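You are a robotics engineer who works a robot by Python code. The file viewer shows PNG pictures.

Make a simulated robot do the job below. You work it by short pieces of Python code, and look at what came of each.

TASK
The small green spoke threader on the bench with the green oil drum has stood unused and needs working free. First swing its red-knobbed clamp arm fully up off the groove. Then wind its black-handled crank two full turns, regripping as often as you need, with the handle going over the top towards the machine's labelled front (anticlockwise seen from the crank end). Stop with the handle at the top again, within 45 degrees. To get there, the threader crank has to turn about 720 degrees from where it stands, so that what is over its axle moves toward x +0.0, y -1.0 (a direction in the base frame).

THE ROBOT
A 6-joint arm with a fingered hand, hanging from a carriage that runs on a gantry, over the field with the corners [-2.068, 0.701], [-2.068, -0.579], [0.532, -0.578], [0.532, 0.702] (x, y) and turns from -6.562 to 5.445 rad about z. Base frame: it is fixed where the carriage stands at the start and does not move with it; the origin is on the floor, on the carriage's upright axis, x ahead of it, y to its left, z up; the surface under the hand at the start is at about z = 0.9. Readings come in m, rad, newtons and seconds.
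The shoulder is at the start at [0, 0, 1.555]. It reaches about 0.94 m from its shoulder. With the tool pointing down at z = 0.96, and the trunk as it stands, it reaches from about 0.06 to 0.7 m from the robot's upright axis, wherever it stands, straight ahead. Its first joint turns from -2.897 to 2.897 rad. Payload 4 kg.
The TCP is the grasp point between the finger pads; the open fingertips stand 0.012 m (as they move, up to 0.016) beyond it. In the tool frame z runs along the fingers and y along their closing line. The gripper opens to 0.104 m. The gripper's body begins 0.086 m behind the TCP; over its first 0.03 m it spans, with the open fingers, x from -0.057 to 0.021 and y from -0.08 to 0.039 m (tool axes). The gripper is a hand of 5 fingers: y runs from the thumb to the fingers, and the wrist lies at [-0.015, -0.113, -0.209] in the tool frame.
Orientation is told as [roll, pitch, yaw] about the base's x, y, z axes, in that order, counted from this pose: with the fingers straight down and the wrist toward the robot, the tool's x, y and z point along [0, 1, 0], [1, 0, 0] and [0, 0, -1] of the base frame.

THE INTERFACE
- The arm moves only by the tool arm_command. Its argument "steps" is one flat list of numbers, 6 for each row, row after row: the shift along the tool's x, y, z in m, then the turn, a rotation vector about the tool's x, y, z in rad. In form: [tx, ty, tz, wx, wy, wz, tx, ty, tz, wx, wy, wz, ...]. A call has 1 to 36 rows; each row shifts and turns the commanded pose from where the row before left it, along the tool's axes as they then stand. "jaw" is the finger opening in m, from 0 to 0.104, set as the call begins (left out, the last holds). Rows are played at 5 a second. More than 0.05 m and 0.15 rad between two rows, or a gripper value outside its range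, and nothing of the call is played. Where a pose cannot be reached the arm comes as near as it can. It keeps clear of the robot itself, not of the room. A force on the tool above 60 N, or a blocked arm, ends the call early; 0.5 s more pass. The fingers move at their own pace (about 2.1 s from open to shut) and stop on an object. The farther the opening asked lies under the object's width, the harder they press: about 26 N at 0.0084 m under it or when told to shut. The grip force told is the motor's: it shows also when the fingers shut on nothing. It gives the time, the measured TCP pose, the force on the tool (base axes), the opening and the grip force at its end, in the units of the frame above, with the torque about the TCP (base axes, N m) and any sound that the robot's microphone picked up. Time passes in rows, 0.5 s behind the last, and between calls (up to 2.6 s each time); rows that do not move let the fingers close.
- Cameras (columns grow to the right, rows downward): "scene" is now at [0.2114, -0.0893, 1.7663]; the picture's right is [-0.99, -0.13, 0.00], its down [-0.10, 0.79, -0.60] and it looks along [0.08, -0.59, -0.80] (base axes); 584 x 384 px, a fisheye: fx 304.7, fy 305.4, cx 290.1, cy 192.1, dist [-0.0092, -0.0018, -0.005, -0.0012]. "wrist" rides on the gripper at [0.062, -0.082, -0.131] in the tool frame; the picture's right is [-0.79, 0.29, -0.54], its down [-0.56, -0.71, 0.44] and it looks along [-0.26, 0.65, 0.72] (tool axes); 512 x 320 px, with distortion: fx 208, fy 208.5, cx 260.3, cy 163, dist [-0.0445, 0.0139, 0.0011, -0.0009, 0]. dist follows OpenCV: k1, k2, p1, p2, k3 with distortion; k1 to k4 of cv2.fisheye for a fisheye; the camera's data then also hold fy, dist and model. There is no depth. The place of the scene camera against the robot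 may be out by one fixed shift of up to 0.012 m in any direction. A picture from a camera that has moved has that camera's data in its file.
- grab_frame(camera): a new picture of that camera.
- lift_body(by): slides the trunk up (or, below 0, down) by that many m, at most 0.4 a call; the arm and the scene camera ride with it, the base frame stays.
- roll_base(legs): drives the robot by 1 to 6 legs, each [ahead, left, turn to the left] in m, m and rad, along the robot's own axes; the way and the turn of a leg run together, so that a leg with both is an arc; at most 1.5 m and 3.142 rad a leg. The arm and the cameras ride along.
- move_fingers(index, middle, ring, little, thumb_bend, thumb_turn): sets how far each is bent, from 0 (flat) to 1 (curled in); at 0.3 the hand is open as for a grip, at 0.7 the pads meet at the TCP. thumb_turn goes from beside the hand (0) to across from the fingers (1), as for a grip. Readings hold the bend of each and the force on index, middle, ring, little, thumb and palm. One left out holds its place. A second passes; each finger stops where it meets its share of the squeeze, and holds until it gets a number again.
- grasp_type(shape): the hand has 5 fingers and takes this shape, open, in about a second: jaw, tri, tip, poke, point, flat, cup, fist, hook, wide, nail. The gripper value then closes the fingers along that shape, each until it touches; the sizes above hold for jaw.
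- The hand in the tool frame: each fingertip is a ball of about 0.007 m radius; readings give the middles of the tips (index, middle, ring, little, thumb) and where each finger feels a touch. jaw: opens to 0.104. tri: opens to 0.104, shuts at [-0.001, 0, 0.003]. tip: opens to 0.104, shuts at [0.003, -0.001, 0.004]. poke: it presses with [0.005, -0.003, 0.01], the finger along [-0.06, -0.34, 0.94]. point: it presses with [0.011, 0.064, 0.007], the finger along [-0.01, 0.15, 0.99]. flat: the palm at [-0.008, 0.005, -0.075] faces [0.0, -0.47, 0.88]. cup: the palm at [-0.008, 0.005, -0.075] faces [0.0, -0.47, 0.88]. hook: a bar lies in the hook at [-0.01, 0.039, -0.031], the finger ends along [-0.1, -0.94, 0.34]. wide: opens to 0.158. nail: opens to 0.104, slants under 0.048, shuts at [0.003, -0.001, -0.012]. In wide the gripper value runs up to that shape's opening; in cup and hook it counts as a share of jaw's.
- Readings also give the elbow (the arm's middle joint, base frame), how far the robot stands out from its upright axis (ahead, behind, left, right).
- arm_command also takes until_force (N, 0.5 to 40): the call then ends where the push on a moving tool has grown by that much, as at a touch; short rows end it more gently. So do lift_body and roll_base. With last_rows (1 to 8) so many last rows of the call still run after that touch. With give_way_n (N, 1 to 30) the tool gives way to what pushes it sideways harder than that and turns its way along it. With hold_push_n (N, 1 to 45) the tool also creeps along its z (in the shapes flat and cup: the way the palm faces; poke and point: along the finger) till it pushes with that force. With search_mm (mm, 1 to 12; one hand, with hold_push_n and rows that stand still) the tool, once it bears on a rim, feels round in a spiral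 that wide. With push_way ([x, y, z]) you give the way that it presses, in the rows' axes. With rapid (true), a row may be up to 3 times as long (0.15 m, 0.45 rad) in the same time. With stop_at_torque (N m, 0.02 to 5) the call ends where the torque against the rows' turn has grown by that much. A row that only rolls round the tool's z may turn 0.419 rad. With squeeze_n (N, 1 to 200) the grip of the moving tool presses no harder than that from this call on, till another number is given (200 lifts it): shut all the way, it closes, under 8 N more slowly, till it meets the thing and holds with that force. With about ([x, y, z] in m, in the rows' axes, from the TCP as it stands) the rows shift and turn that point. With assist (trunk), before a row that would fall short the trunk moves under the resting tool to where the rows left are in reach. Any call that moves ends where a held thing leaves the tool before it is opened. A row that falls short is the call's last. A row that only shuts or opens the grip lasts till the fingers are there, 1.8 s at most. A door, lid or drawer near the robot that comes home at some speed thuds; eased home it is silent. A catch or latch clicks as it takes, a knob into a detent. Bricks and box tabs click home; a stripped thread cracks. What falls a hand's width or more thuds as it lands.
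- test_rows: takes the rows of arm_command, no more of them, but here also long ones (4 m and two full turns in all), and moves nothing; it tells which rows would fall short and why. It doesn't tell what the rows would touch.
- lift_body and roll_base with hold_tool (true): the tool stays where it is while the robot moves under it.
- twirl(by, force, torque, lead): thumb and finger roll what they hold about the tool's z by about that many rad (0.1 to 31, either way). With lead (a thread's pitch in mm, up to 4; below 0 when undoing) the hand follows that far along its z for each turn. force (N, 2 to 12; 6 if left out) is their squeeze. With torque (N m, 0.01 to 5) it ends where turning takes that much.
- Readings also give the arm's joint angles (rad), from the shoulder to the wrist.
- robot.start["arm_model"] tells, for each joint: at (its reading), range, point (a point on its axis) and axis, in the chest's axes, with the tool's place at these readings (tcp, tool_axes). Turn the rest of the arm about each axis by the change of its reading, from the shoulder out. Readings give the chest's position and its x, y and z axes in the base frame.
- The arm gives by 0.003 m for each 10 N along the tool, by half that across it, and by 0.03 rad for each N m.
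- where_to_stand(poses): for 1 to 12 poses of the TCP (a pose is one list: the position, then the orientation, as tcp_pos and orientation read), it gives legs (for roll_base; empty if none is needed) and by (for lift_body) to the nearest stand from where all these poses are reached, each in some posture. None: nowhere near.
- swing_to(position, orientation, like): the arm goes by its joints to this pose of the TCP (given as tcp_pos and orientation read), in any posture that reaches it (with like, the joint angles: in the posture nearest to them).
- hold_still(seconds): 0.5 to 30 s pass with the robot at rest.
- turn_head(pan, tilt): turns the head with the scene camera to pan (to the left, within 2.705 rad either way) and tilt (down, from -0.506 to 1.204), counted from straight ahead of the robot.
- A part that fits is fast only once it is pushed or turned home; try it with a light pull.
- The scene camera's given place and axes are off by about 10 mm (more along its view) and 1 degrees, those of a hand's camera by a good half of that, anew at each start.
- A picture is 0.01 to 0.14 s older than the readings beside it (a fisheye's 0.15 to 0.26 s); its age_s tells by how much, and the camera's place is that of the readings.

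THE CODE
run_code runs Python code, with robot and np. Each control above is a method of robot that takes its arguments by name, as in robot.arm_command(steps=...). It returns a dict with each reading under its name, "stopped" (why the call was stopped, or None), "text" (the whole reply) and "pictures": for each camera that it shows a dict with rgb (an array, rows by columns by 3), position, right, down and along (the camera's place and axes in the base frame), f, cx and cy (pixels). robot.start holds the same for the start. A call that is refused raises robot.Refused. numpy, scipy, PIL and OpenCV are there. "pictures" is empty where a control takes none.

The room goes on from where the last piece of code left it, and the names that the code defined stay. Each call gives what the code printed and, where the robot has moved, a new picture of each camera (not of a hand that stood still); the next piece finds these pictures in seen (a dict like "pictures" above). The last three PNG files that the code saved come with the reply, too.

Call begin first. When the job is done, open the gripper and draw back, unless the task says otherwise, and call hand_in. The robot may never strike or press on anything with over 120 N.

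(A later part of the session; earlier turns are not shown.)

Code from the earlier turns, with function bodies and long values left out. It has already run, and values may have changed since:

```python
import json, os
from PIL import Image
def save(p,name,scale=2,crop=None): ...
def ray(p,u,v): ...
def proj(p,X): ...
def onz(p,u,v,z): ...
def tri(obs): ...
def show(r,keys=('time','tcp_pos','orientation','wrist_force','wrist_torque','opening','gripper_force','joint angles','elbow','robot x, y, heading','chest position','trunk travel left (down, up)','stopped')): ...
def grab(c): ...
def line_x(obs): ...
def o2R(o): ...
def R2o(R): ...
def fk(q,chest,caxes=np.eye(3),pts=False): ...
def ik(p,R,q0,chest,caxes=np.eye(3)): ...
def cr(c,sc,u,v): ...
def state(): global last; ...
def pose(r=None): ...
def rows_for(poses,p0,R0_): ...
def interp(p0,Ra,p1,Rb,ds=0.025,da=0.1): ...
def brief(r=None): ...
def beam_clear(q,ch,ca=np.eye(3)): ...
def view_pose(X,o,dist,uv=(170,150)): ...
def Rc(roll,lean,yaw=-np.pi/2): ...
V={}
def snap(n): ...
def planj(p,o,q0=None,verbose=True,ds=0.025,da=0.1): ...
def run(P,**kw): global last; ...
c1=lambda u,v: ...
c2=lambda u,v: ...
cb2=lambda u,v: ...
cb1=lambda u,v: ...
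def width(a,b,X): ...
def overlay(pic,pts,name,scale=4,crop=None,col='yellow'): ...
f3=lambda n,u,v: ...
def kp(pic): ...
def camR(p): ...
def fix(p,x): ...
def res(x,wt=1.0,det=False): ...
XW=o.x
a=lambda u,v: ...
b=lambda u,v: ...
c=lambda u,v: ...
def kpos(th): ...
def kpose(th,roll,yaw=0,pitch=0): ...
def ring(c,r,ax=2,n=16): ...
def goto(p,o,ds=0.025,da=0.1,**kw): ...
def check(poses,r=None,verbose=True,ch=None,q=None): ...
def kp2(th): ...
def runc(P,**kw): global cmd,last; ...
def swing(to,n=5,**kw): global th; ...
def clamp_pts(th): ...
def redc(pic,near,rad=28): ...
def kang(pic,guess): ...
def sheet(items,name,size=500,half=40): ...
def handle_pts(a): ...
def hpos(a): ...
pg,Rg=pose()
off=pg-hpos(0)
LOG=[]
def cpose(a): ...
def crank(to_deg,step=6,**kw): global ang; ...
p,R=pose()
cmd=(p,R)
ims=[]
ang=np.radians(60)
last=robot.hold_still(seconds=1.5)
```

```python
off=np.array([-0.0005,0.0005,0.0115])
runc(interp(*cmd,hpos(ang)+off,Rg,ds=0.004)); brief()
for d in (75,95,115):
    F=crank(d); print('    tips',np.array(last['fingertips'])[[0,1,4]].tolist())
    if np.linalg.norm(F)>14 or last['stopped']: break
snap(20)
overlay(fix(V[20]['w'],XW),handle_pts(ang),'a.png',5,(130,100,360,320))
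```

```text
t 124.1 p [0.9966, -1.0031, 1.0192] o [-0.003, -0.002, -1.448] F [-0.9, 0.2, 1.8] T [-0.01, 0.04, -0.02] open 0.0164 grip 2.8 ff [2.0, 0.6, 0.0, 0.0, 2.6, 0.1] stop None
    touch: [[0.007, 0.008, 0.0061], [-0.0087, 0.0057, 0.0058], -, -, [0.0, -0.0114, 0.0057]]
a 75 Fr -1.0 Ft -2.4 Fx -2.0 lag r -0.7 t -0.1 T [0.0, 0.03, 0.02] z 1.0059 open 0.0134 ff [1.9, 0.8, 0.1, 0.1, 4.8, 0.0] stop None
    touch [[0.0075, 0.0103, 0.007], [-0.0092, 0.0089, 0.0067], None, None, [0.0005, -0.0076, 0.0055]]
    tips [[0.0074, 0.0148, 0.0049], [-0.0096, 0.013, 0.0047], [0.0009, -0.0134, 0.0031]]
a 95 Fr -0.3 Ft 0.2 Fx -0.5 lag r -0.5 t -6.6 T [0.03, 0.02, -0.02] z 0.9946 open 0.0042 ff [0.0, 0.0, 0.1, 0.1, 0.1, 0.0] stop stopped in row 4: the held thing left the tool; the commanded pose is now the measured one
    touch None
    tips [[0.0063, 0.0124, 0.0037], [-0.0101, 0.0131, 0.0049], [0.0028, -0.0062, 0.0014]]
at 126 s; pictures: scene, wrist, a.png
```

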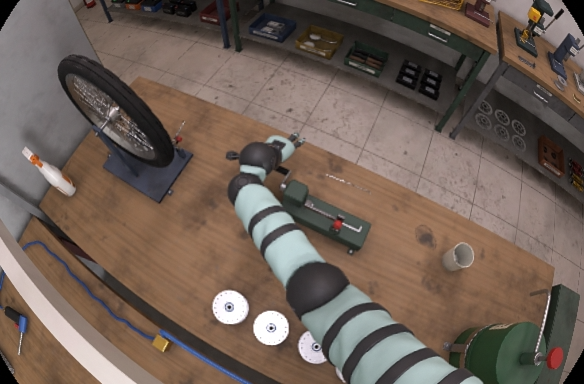

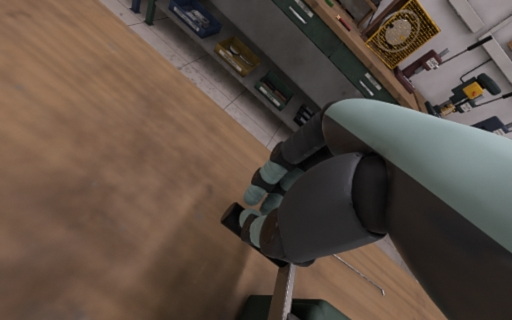

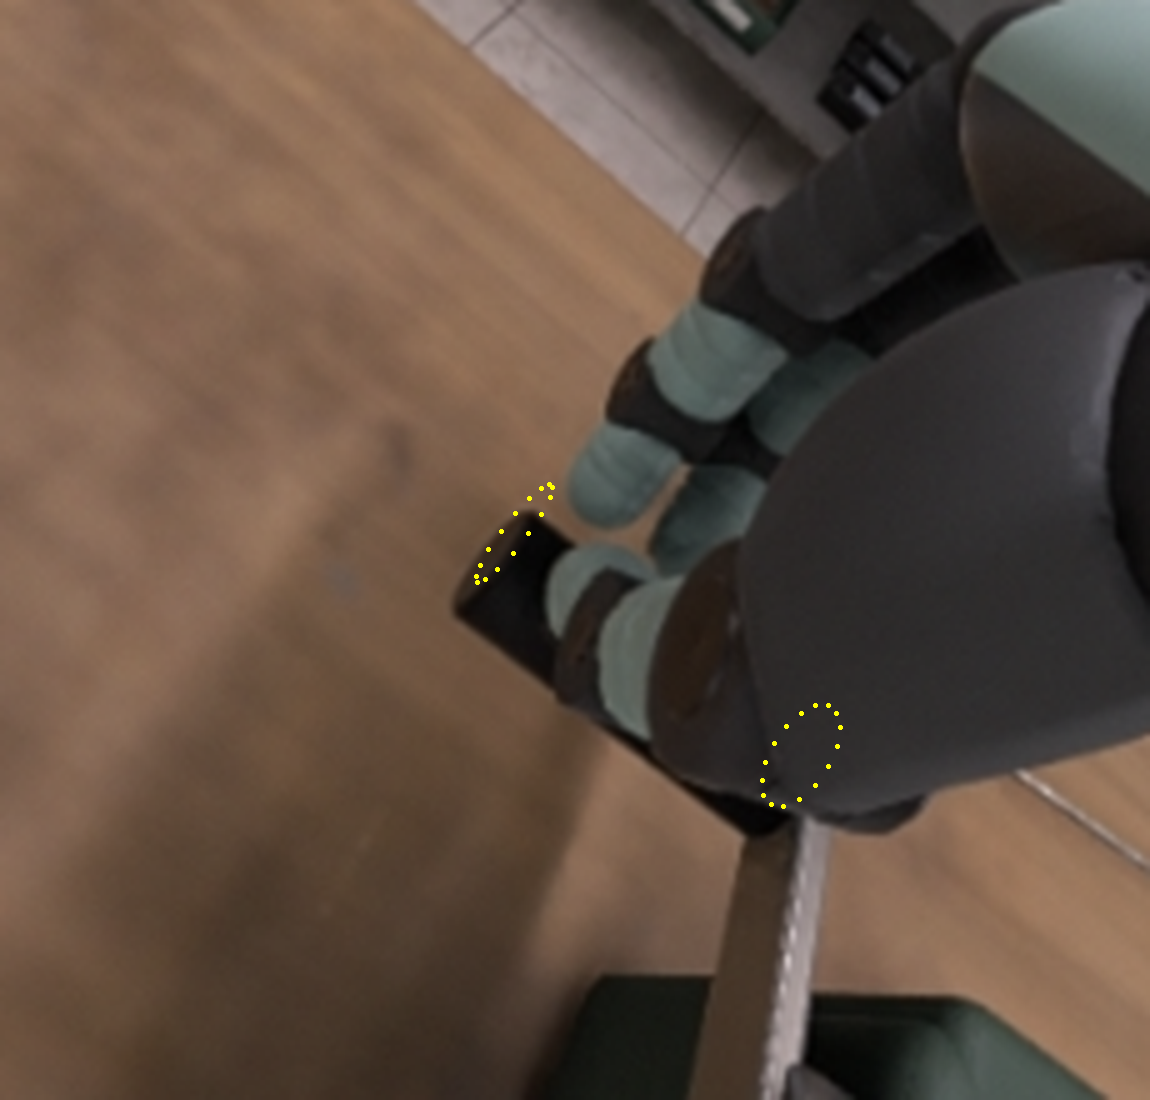

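```python
def hang(pic,u,v,g):
    A=np.radians(np.arange(g-50,g+50,0.25));P=np.array([hpos(a) for a in A]);P[:,0]=1.013
    e=proj(pic,P)-[u,v];i=np.argmin(np.linalg.norm(e,axis=1));return round(np.degrees(A[i]),1),e[i]
print(hang(fix(V[20]['w'],XW),*cr((130,100),5,492,562),100))
state(); brief(); print(last['bend'],last['fingertips'])
```

```text
(np.float64(104.2), array([-1.0865, -1.398 ]))
t 127.0 p [0.998, -1.0096, 0.9951] o [0.001, -0.001, -1.449] F [-1.1, -0.3, 0.0] T [-0.02, 0.01, 0.0] open 0.0041 grip 0.1 ff [0.0, 0.1, 0.0, 0.0, 0.0, 0.1] stop None
[0.65, 0.65, 0.0, 0.0, 0.69, 1.0] [[0.0063, 0.0124, 0.0037], [-0.0101, 0.0131, 0.0049], [-0.0348, 0.0966, -0.0245], [-0.0602, 0.0772, -0.0392], [0.003, -0.0056, 0.0006]]
at 127 s; pictures: scene, wrist
```

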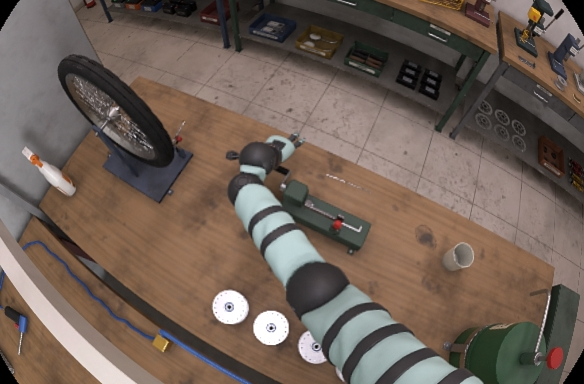

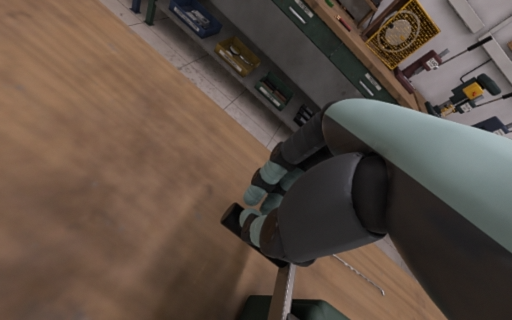

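```python
cmd=pose(); ang=np.radians(103); off=np.array([-0.0005,0.0005,0.014])
runc(interp(*cmd,hpos(ang)+off,Rg,ds=0.004)); brief()
for d in (120,138):
    F=crank(d); print('    tips',np.array(last['fingertips'])[[0,1,4]].tolist())
    if np.linalg.norm(F)>14 or last['stopped']: break
snap(21)
overlay(fix(V[21]['w'],XW),handle_pts(ang),'a.png',5,(130,100,360,320))
```

```text
t 127.9 p [0.9985, -1.0085, 0.985] o [0.001, -0.001, -1.449] F [-0.1, 0.9, 2.7] T [0.03, 0.02, 0.02] open 0.0046 grip 2.0 ff [0.0, 0.0, 0.1, 0.0, 3.3, 0.0] stop None
    touch: [-, -, -, -, [0.0049, -0.0064, 0.0096]]
a 120 Fr -3.3 Ft -3.4 Fx 0.3 lag r -0.9 t -2.0 T [0.06, -0.03, 0.02] z 0.9712 open 0.0048 ff [0.0, 0.1, 0.0, 0.1, 4.8, 0.0] stop None
    touch [None, None, None, None, [0.0065, -0.0079, 0.0107]]
    tips [[0.0063, 0.0124, 0.0037], [-0.0101, 0.0131, 0.0049], [0.0031, -0.006, 0.0009]]
a 138 Fr -0.2 Ft -2.5 Fx 0.2 lag r -0.8 t -1.9 T [-0.03, -0.01, 0.0] z 0.9582 open 0.0013 ff [0.1, 0.0, 0.0, 0.0, 2.7, 0.1] stop None
    touch [None, None, None, None, [0.0073, -0.0038, 0.008]]
    tips [[0.0063, 0.0124, 0.0037], [-0.0101, 0.0131, 0.0049], [0.0028, -0.0021, 0.0005]]
at 130 s; pictures: scene, wrist, a.png
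```

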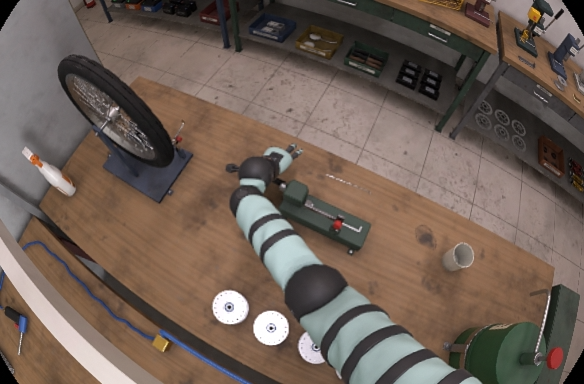

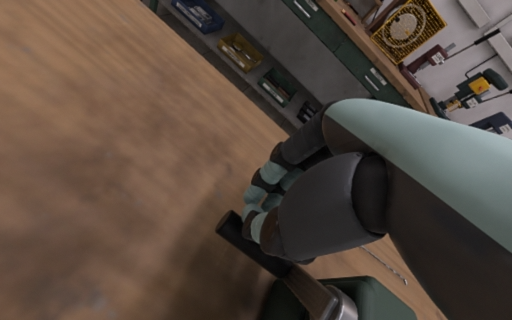

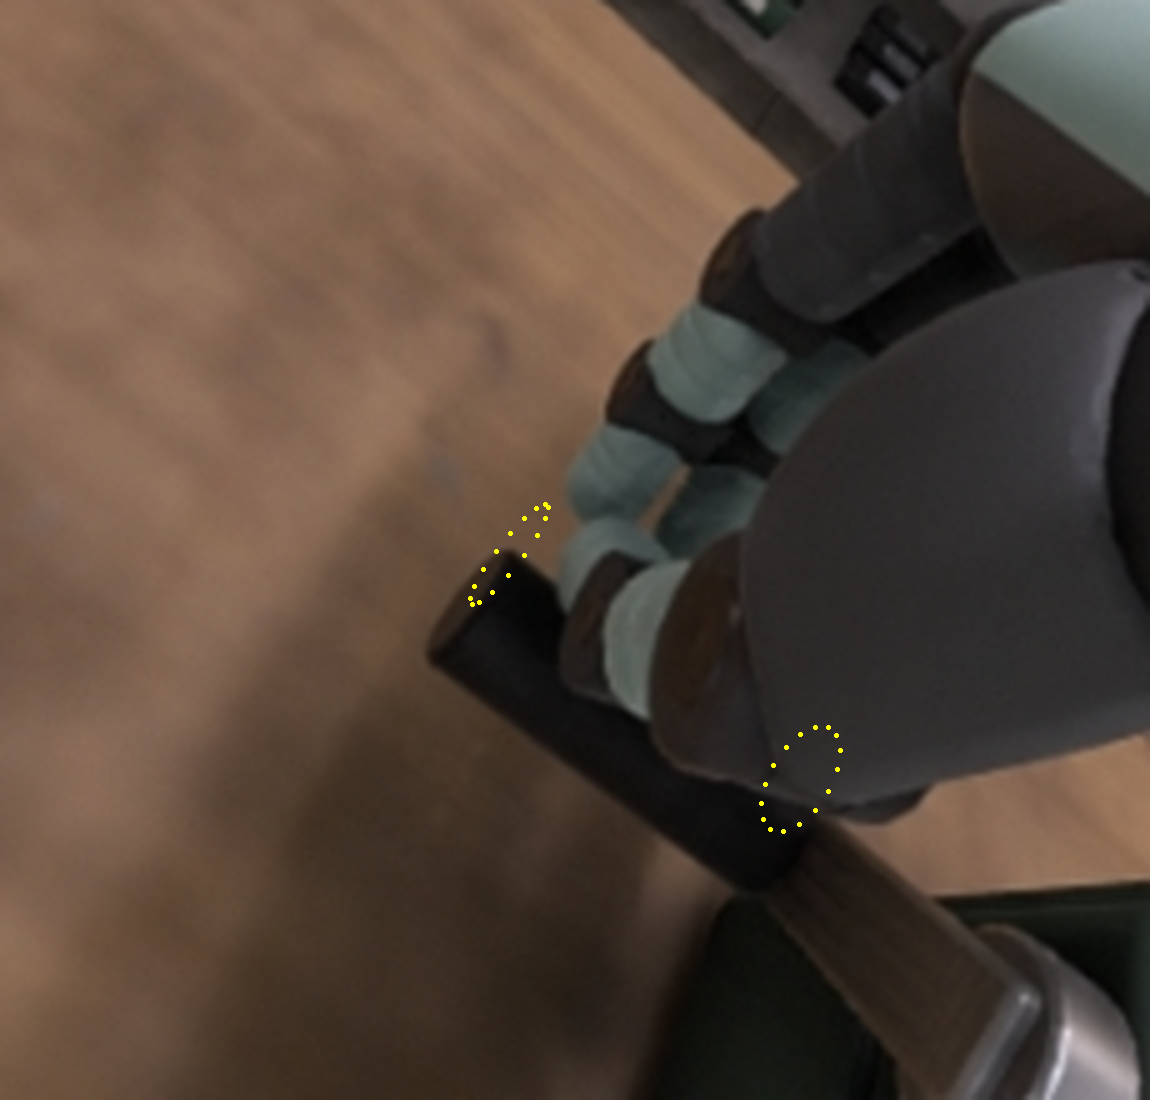

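```python
print(hang(fix(V[21]['w'],XW),*cr((130,100),5,470,604),140))
runc(interp(*cmd,cmd[0]+[0,0.004,0.012],Rg,ds=0.006))
last=robot.move_fingers(index=0.53,middle=0.53,thumb_bend=0.53); last=robot.hold_still(seconds=1.5); brief(); print(last['bend'],last['fingertips'])
snap(22)
overlay(fix(V[22]['w'],XW),handle_pts(np.radians(148)),'a.png',5,(130,100,360,320))
```

```text
(np.float64(148.3), array([-0.1708, -0.1993]))
t 133.4 p [0.9967, -0.9877, 0.9681] o [0.001, -0.003, -1.448] F [-0.1, 0.4, -0.2] T [0.01, -0.01, -0.01] open 0.0443 grip 0.1 ff [0.1, 0.1, 0.1, 0.0, 0.0, 0.1] stop None
[0.53, 0.53, 0.0, 0.0, 0.57, 1.0] [[0.0077, 0.0294, 0.0028], [-0.0098, 0.0292, 0.0039], [-0.0348, 0.0966, -0.0245], [-0.0602, 0.0772, -0.0392], [-0.001, -0.03, 0.0028]]
at 133 s; pictures: scene, wrist, a.png
```

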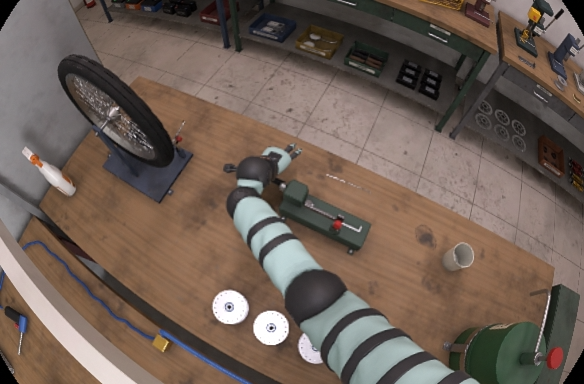

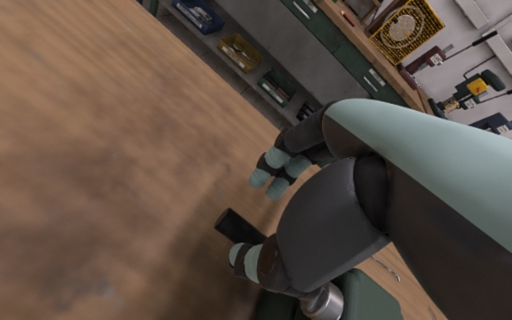

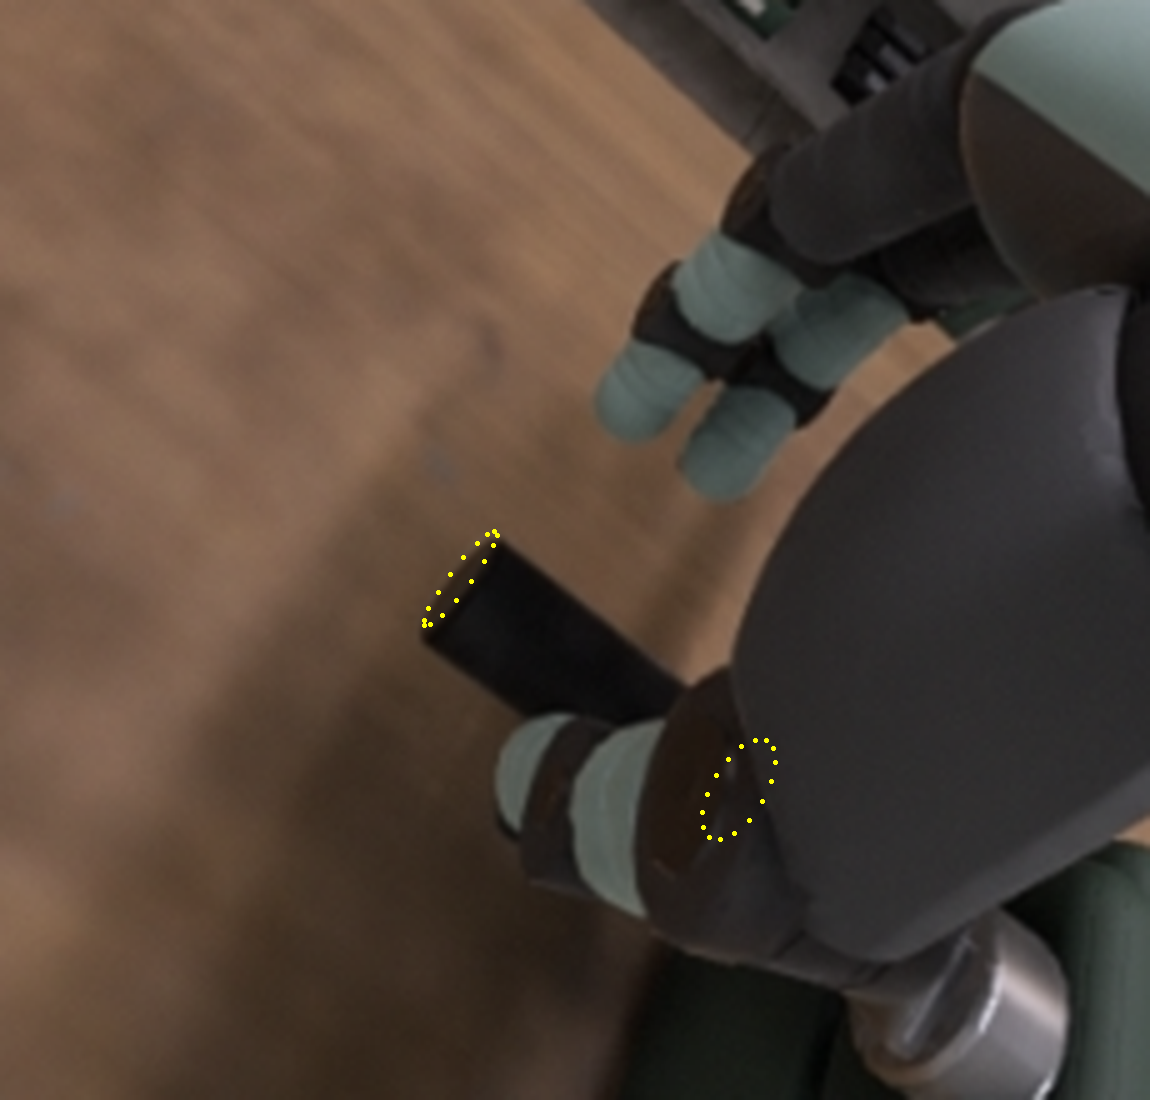

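```python
ang=np.radians(149); off=np.array([-0.0005,0.0007,-0.007])
runc(interp(*cmd,hpos(ang)+off,Rg,ds=0.008),until_force=4); brief()
assert not last['stopped']
last=robot.move_fingers(index=0.75,middle=0.75,thumb_bend=0.75); last=robot.hold_still(seconds=1.0); brief(); print(last['bend'],last['fingertips'],pose()[0]-cmd[0])
for d in (165,185,205,225):
    F=crank(d)
    if np.linalg.norm(F)>12 or last['stopped']: break
snap(23)
overlay(fix(V[23]['w'],XW),handle_pts(ang),'a.png',5,(130,100,360,320))
```

```text
t 135.4 p [0.9983, -0.9844, 0.9289] o [0.001, -0.005, -1.448] F [-0.6, 0.0, -0.4] T [0.02, -0.01, -0.01] open 0.0443 grip 0.0 ff [0.0, 0.1, 0.1, 0.0, 0.1, 0.0] stop None
t 137.6 p [0.9975, -0.9842, 0.927] o [-0.001, -0.001, -1.447] F [0.2, -1.4, -0.4] T [0.03, -0.03, 0.03] open 0.0 grip 6.5 ff [0.4, 5.0, 0.1, 0.0, 6.5, 0.1] stop None
    touch: [[0.0083, 0.0134, -0.0139], [-0.0103, 0.0051, -0.0065], -, -, [0.0029, -0.0028, -0.0077]]
[0.71, 0.72, 0.0, 0.0, 0.73, 1.0] [[0.0061, 0.0075, 0.0013], [-0.0095, 0.0048, -0.0012], [-0.0348, 0.0966, -0.0245], [-0.0602, 0.0772, -0.0392], [0.0042, -0.0039, 0.0008]] [ 0.     -0.0001 -0.0024]
a 165 Fr 5.8 Ft 1.1 Fx 0.5 lag r 2.4 t -4.9 T [0.03, -0.03, 0.06] z 0.9227 open 0.0 ff [0.9, 5.7, 0.0, 0.0, 0.0, 0.0] stop stopped in row 3: the held thing left the tool; the commanded pose is now the measured one
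    touch [[0.009, 0.0155, -0.015], [-0.0102, 0.0061, -0.0093], None, None, None]
at 139 s; pictures: scene, wrist, a.png
```

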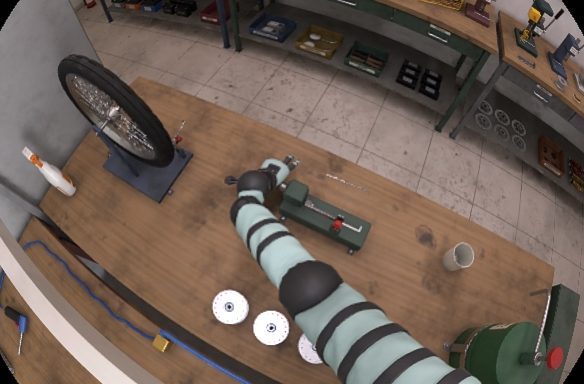

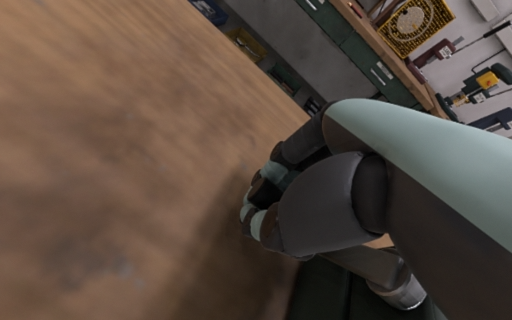

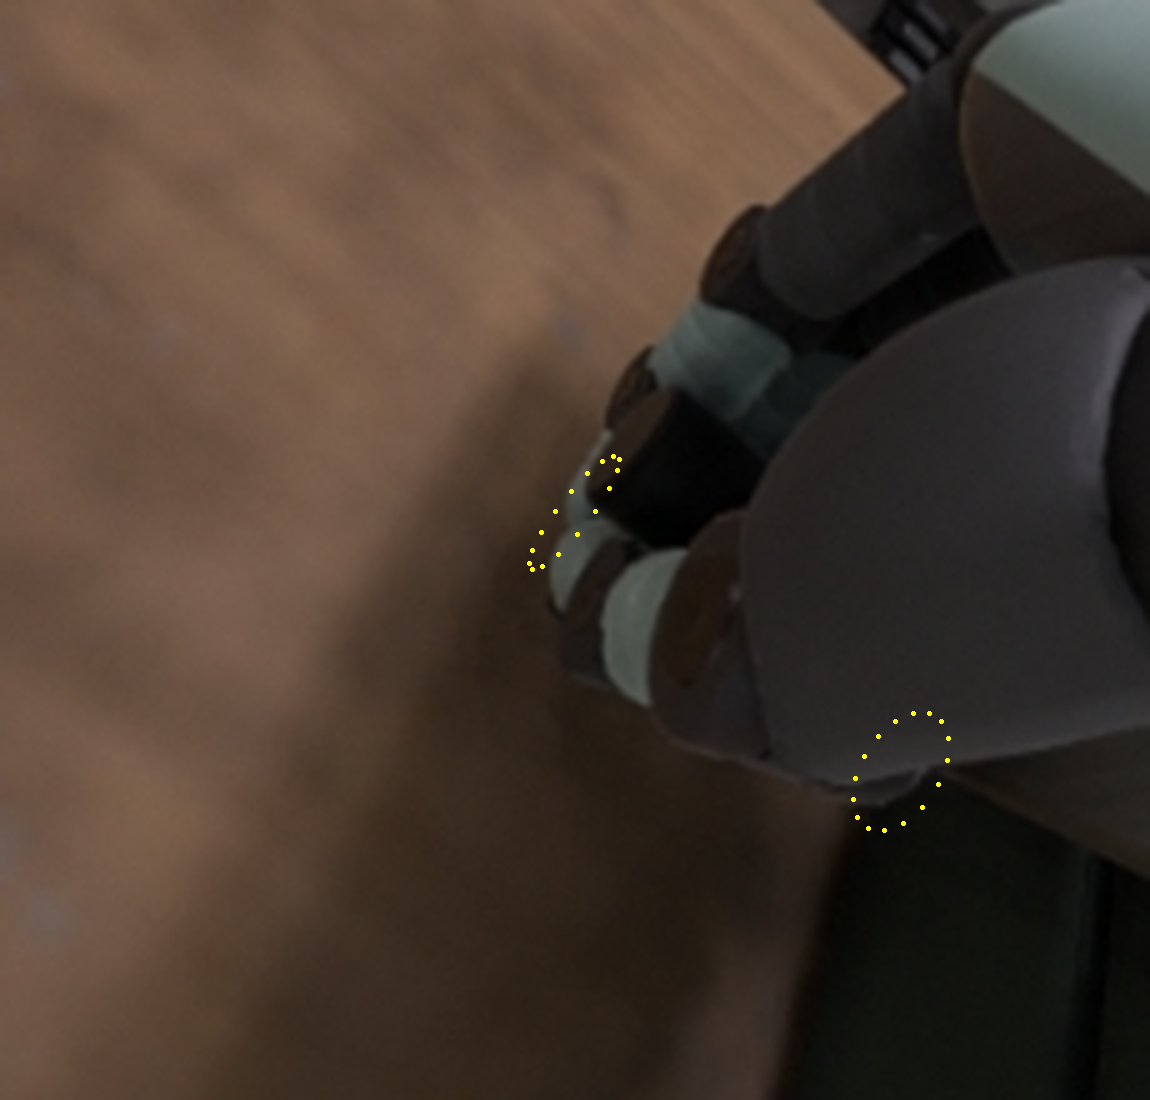

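```python
last=robot.move_fingers(index=0.55,middle=0.55,thumb_bend=0.5); last=robot.hold_still(seconds=1.5); brief(); print(last['bend'],last['fingertips'])
cmd=pose()
runc(interp(*cmd,cmd[0]+[0,-0.006,0.028],Rg,ds=0.008)); state(); brief()
snap(24)
overlay(fix(V[24]['w'],XW),handle_pts(np.radians(145)),'a.png',5,(130,100,360,320))
```

```text
t 141.4 p [0.9963, -0.9769, 0.9244] o [-0.001, -0.001, -1.448] F [-0.1, -0.8, 0.4] T [0.02, -0.04, -0.01] open 0.0459 grip 0.1 ff [0.1, 0.0, 0.0, 0.0, 0.1, 0.1] stop None
[0.55, 0.55, 0.0, 0.0, 0.57, 1.0] [[0.0078, 0.0264, 0.0041], [-0.0102, 0.0257, 0.0037], [-0.0348, 0.0966, -0.0245], [-0.0602, 0.0772, -0.0392], [-0.0011, -0.0336, 0.0031]]
t 143.2 p [0.9971, -0.9842, 0.9535] o [-0.001, -0.001, -1.448] F [0.7, -0.9, -0.6] T [-0.02, 0.0, 0.04] open 0.0459 grip 0.0 ff [0.1, 0.1, 0.0, 0.0, 0.0, 0.1] stop None
at 143 s; pictures: scene, wrist, a.png
```

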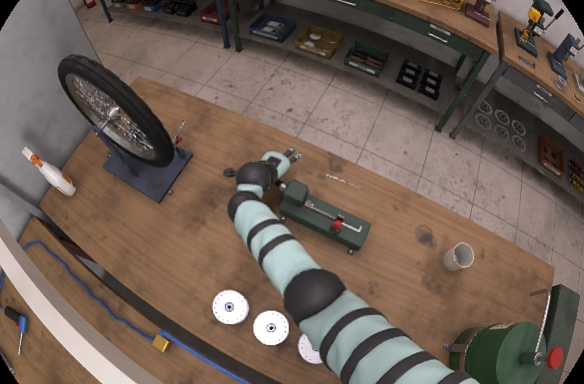

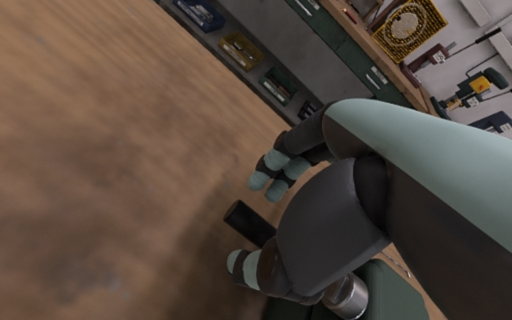

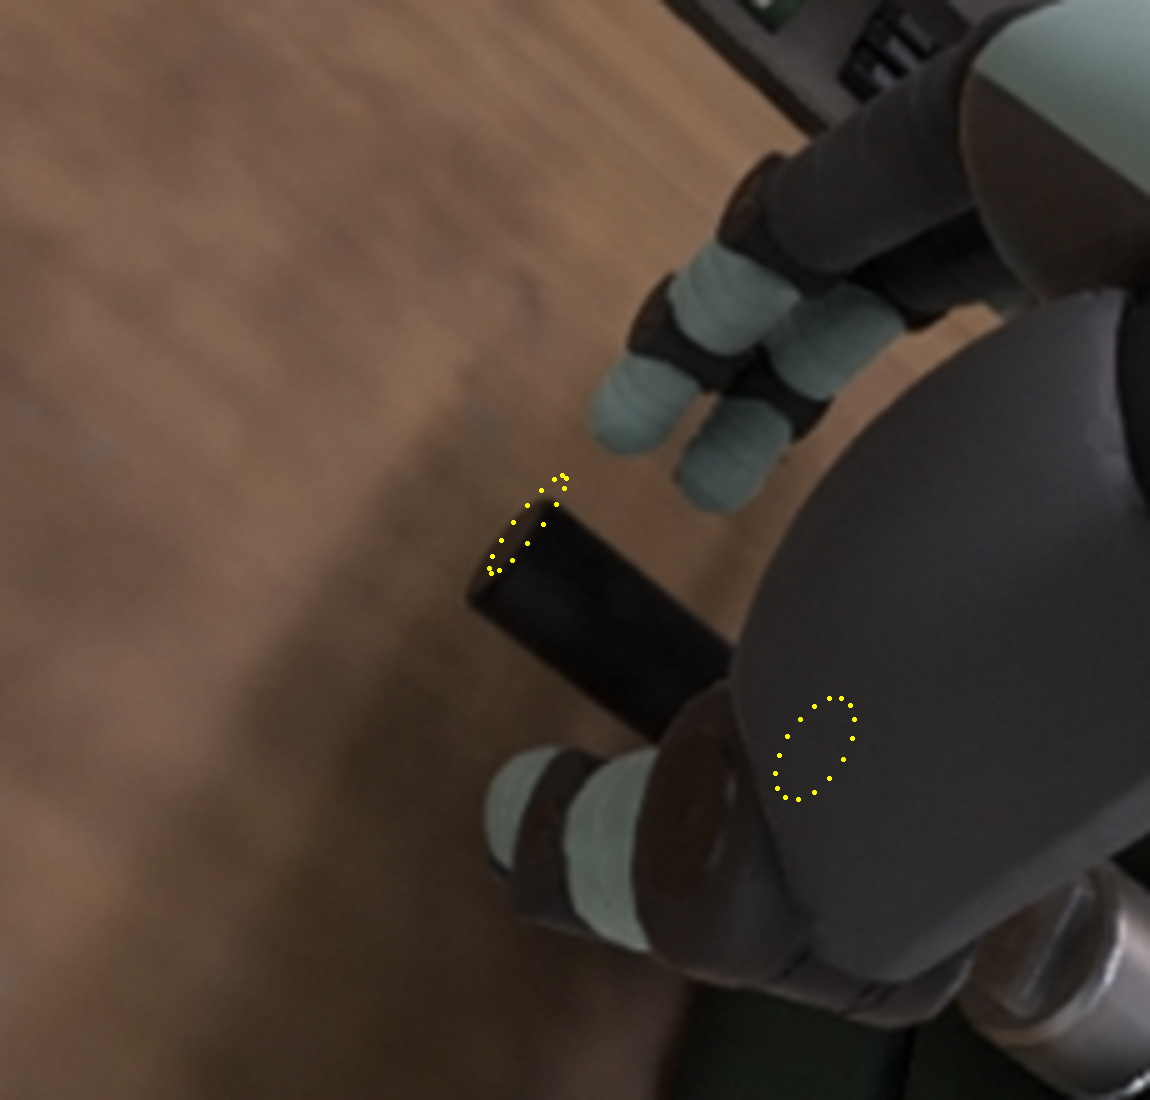

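```python
print(hang(fix(V[24]['w'],XW),*cr((130,100),5,510,549),145))
last=robot.move_fingers(index=0.59,middle=0.59); last=robot.hold_still(seconds=1.0); print(last['bend'],last['fingertips'])
def pusher(tipT,phi_of,d=0.0158):
    t=Rg@np.array([0,tipT[1],tipT[2]]); t[0]=0.0005
    def f(a,extra=0):
        ph=phi_of(a); n=np.array([0,np.cos(ph),np.sin(ph)])
        return hpos(a)-(d+extra)*n-t,Rg
    return f
ft=np.array(last['fingertips'])
cpose=pusher(ft[:2].mean(0),lambda a:min((a%(2*np.pi))-np.pi,np.radians(5)))
ang=np.radians(150)
runc(interp(*cmd,*cpose(ang,0.003),ds=0.005)+[cpose(ang)]); brief()
for d in (168,190,215):
    F=crank(d)
    if np.linalg.norm(F)>12 or last['stopped']: break
snap(25)
overlay(fix(V[25]['w'],XW),handle_pts(ang),'a.png',5,(130,100,360,320))
```

```text
(np.float64(150.0), array([-0.2582, -0.2263]))
[0.59, 0.59, 0.0, 0.0, 0.53, 1.0] [[0.0067, 0.0217, 0.0031], [-0.0099, 0.0214, 0.0043], [-0.0348, 0.0966, -0.0245], [-0.0602, 0.0772, -0.0392], [-0.0011, -0.0336, 0.0031]]
t 146.1 p [0.9973, -0.9759, 0.9465] o [-0.001, -0.001, -1.448] F [0.1, -0.4, 0.4] T [0.02, 0.0, -0.02] open 0.0414 grip 0.2 ff [0.0, 0.1, 0.1, 0.1, 0.0, 0.0] stop None
a 168 Fr 2.3 Ft -3.0 Fx 1.3 lag r 0.2 t -0.9 T [0.03, 0.01, 0.01] z 0.9371 open 0.0414 ff [2.8, 0.8, 0.0, 0.0, 0.0, 0.1] stop None
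    touch [[0.0085, 0.0169, 0.0032], [-0.0086, 0.0137, 0.0028], None, None, None]
a 190 Fr -0.3 Ft -1.8 Fx 0.5 lag r 0.7 t -2.0 T [0.01, 0.04, 0.03] z 0.931 open 0.0408 ff [2.6, 0.0, 0.0, 0.0, 0.1, 0.1] stop None
    touch [[0.0084, 0.0158, 0.0016], None, None, None, None]
a 215 Fr 1.4 Ft -3.6 Fx 0.3 lag r 1.2 t -0.8 T [0.03, 0.03, -0.04] z 0.9393 open 0.0399 ff [3.2, 0.1, 0.1, 0.0, 0.0, 0.0] stop None
    touch [[0.0085, 0.0158, 0.001], None, None, None, None]
at 150 s; pictures: scene, wrist, a.png
```

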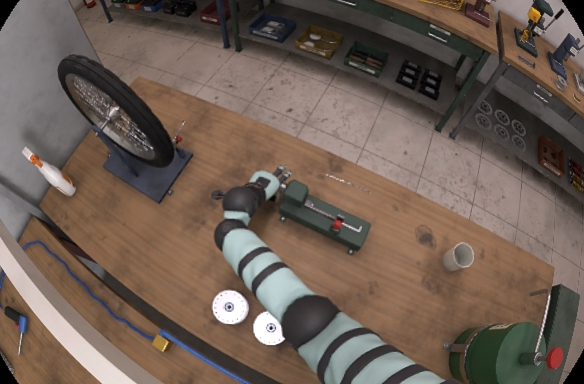

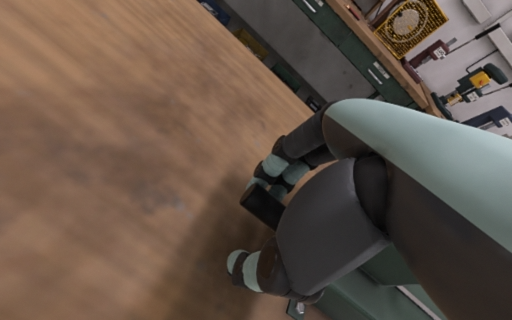

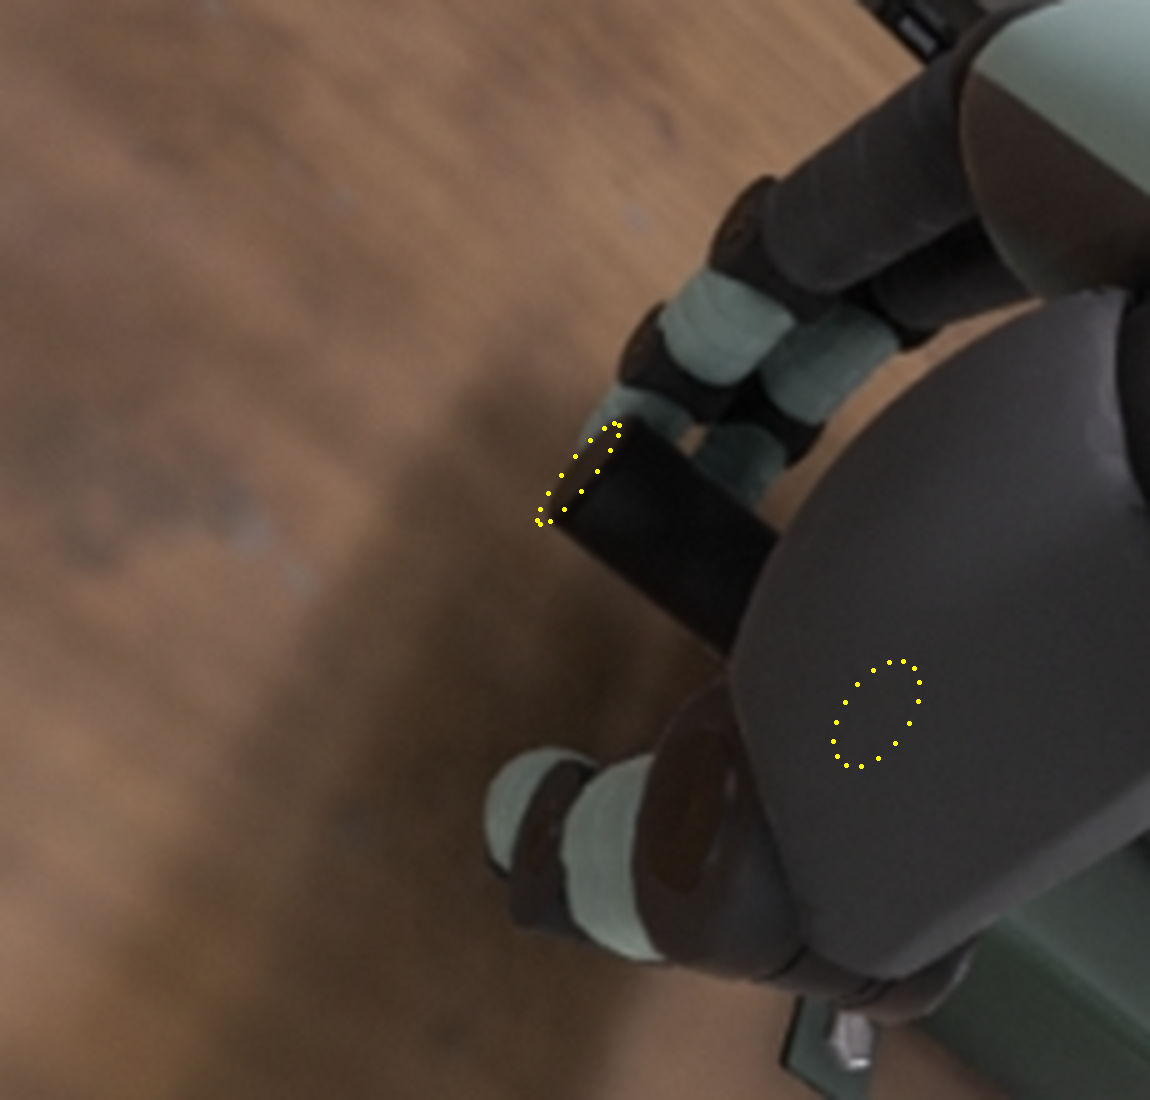

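```python
def cage(a): return hpos(a)+np.array([-0.0005,0.001,-0.012]),Rg
runc(interp(*cmd,cage(ang)[0]+[0,0,0.011],Rg,ds=0.005)+interp(cage(ang)[0]+[0,0,0.011],Rg,*cage(ang),ds=0.005)); brief()
last=robot.move_fingers(index=0.71,middle=0.71,thumb_bend=0.71); last=robot.hold_still(seconds=1.0); brief(); print(last['bend'],last['fingertips'],pose()[0]-cmd[0])
cpose=cage
for d in (235,260,285):
    F=crank(d)
    if np.linalg.norm(F)>12 or last['stopped']: break
snap(26)
overlay(fix(V[26]['w'],XW),handle_pts(ang),'a.png',5,(130,100,360,320))
```

```text
t 151.5 p [0.9991, -0.9279, 0.9273] o [-0.004, -0.001, -1.445] F [1.6, -1.2, 1.9] T [0.01, 0.15, 0.1] open 0.0411 grip 1.0 ff [0.1, 0.1, 0.0, 2.0, 0.0, 0.0] stop None
    touch: [-, -, -, [-0.0561, 0.0344, -0.0647], -]
t 153.8 p [0.9986, -0.9283, 0.9269] o [-0.004, -0.001, -1.45] F [3.4, -3.0, -0.6] T [0.06, 0.18, 0.06] open 0.0 grip 3.2 ff [3.8, 0.1, 0.1, 1.6, 0.2, 0.0] stop None
    touch: [[0.0086, 0.0102, -0.016], -, -, [-0.055, 0.0298, -0.0675], -]
[0.71, 0.71, 0.0, 0.0, 0.7, 1.0] [[0.0065, 0.0057, 0.003], [-0.0103, 0.0045, 0.0025], [-0.0348, 0.0966, -0.0245], [-0.0594, 0.0744, -0.0355], [0.0029, -0.0064, 0.0015]] [ 0.0011 -0.0011  0.0005]
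a 235 Fr -1.0 Ft -2.7 Fx 0.2 lag r 0.5 t -2.4 T [0.09, 0.06, 0.0] z 0.9369 open 0.0 ff [4.0, 0.0, 0.0, 0.0, 0.0, 0.1] stop None
    touch [[0.0074, 0.0108, -0.0161], None, None, None, None]
a 260 Fr -2.2 Ft -2.8 Fx -0.3 lag r -0.5 t -2.2 T [0.07, 0.02, -0.04] z 0.9579 open 0.0 ff [3.6, 0.0, 0.0, 0.0, 0.0, 0.0] stop None
    touch [[0.0081, 0.0131, -0.0176], None, None, None, None]
a 285 Fr -4.5 Ft -3.8 Fx -0.6 lag r -1.5 t -3.3 T [0.11, 0.05, -0.06] z 0.9789 open 0.0 ff [7.2, 0.1, 0.0, 0.1, 3.7, 0.0] stop None
    touch [[0.0071, 0.0128, -0.0153], None, None, None, [0.0028, -0.0031, -0.0065]]
at 158 s; pictures: scene, wrist, a.png
```

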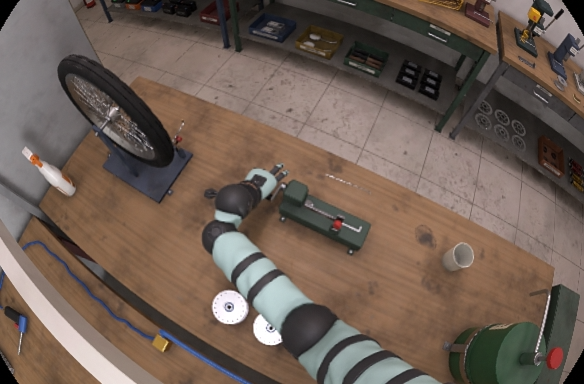

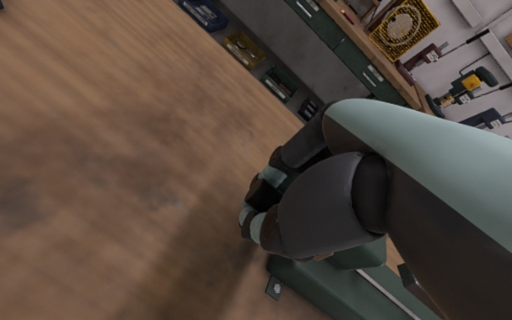

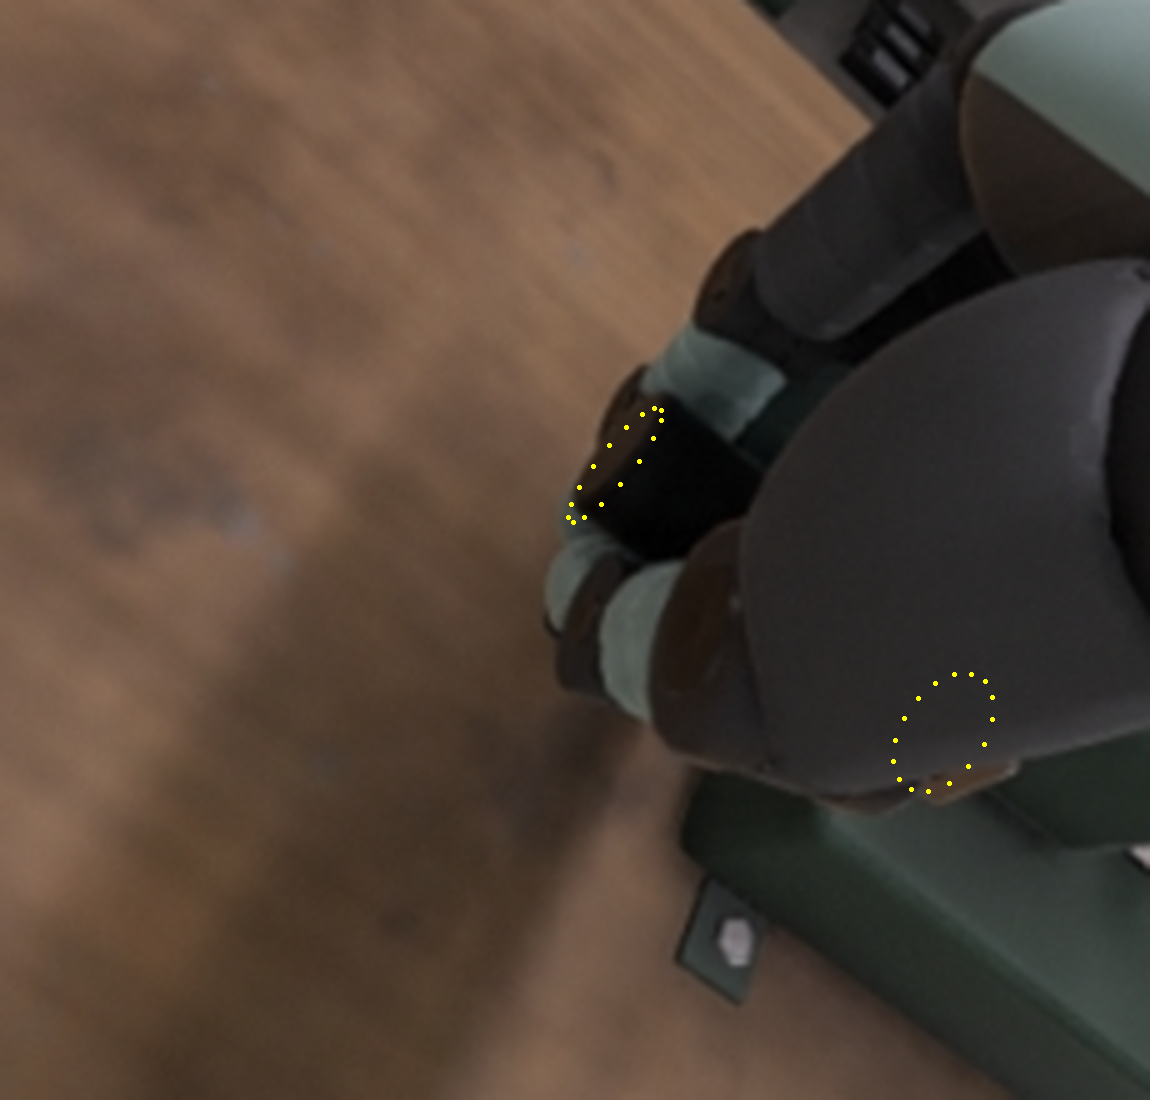

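```python
for d in (305,330,360):
    F=crank(d)
    if np.linalg.norm(F)>12 or last['stopped']: break
snap(27)
if not last['stopped'] and np.linalg.norm(F)<12:
  for d in (385,410):
    F=crank(d)
    if np.linalg.norm(F)>12 or last['stopped']: break
snap(28)
overlay(fix(V[28]['w'],XW),handle_pts(ang),'a.png',5,(130,100,360,320))
save(V[27]['s'],'b.png',5,(200,120,400,280))
```

```text
a 305 Fr -5.6 Ft -5.1 Fx -1.4 lag r -1.1 t -2.4 T [0.09, 0.04, -0.04] z 0.9962 open 0.0 ff [8.0, 0.0, 0.0, 0.1, 4.6, 0.1] stop None
    touch [[0.0081, 0.0127, -0.013], None, None, None, [0.0026, -0.0053, -0.0089]]
a 330 Fr -2.4 Ft -4.3 Fx -0.9 lag r 0.7 t -1.1 T [-0.01, -0.01, -0.04] z 1.0141 open 0.0002 ff [7.9, 1.0, 0.0, 0.0, 10.3, 0.0] stop None
    touch [[0.0079, 0.0128, -0.0122], [-0.0095, 0.0051, -0.0053], None, None, [0.003, -0.0053, -0.0086]]
a 360 Fr -1.3 Ft -4.0 Fx 0.6 lag r 0.7 t 0.0 T [-0.06, -0.01, -0.02] z 1.0217 open 0.0017 ff [3.6, 0.0, 0.0, 0.0, 6.5, 0.0] stop None
    touch [[0.0068, 0.0051, -0.0072], None, None, None, [0.003, -0.0111, -0.0089]]
a 385 Fr -3.2 Ft -4.2 Fx 0.7 lag r -0.4 t -1.0 T [-0.03, 0.05, -0.01] z 1.0162 open 0.0 ff [4.3, 0.1, 0.0, 0.1, 7.6, 0.0] stop None
    touch [[0.0083, 0.0073, -0.0131], None, None, None, [0.0022, -0.012, -0.0121]]
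a 410 Fr -4.4 Ft -2.2 Fx 1.0 lag r -0.3 t -2.3 T [-0.08, 0.02, -0.03] z 1.004 open 0.0 ff [2.8, 0.1, 0.0, 0.0, 7.7, 0.0] stop None
    touch [[0.0081, 0.0055, -0.0146], None, None, None, [0.002, -0.0137, -0.0166]]
at 166 s; pictures: scene, wrist, a.png, b.png
```

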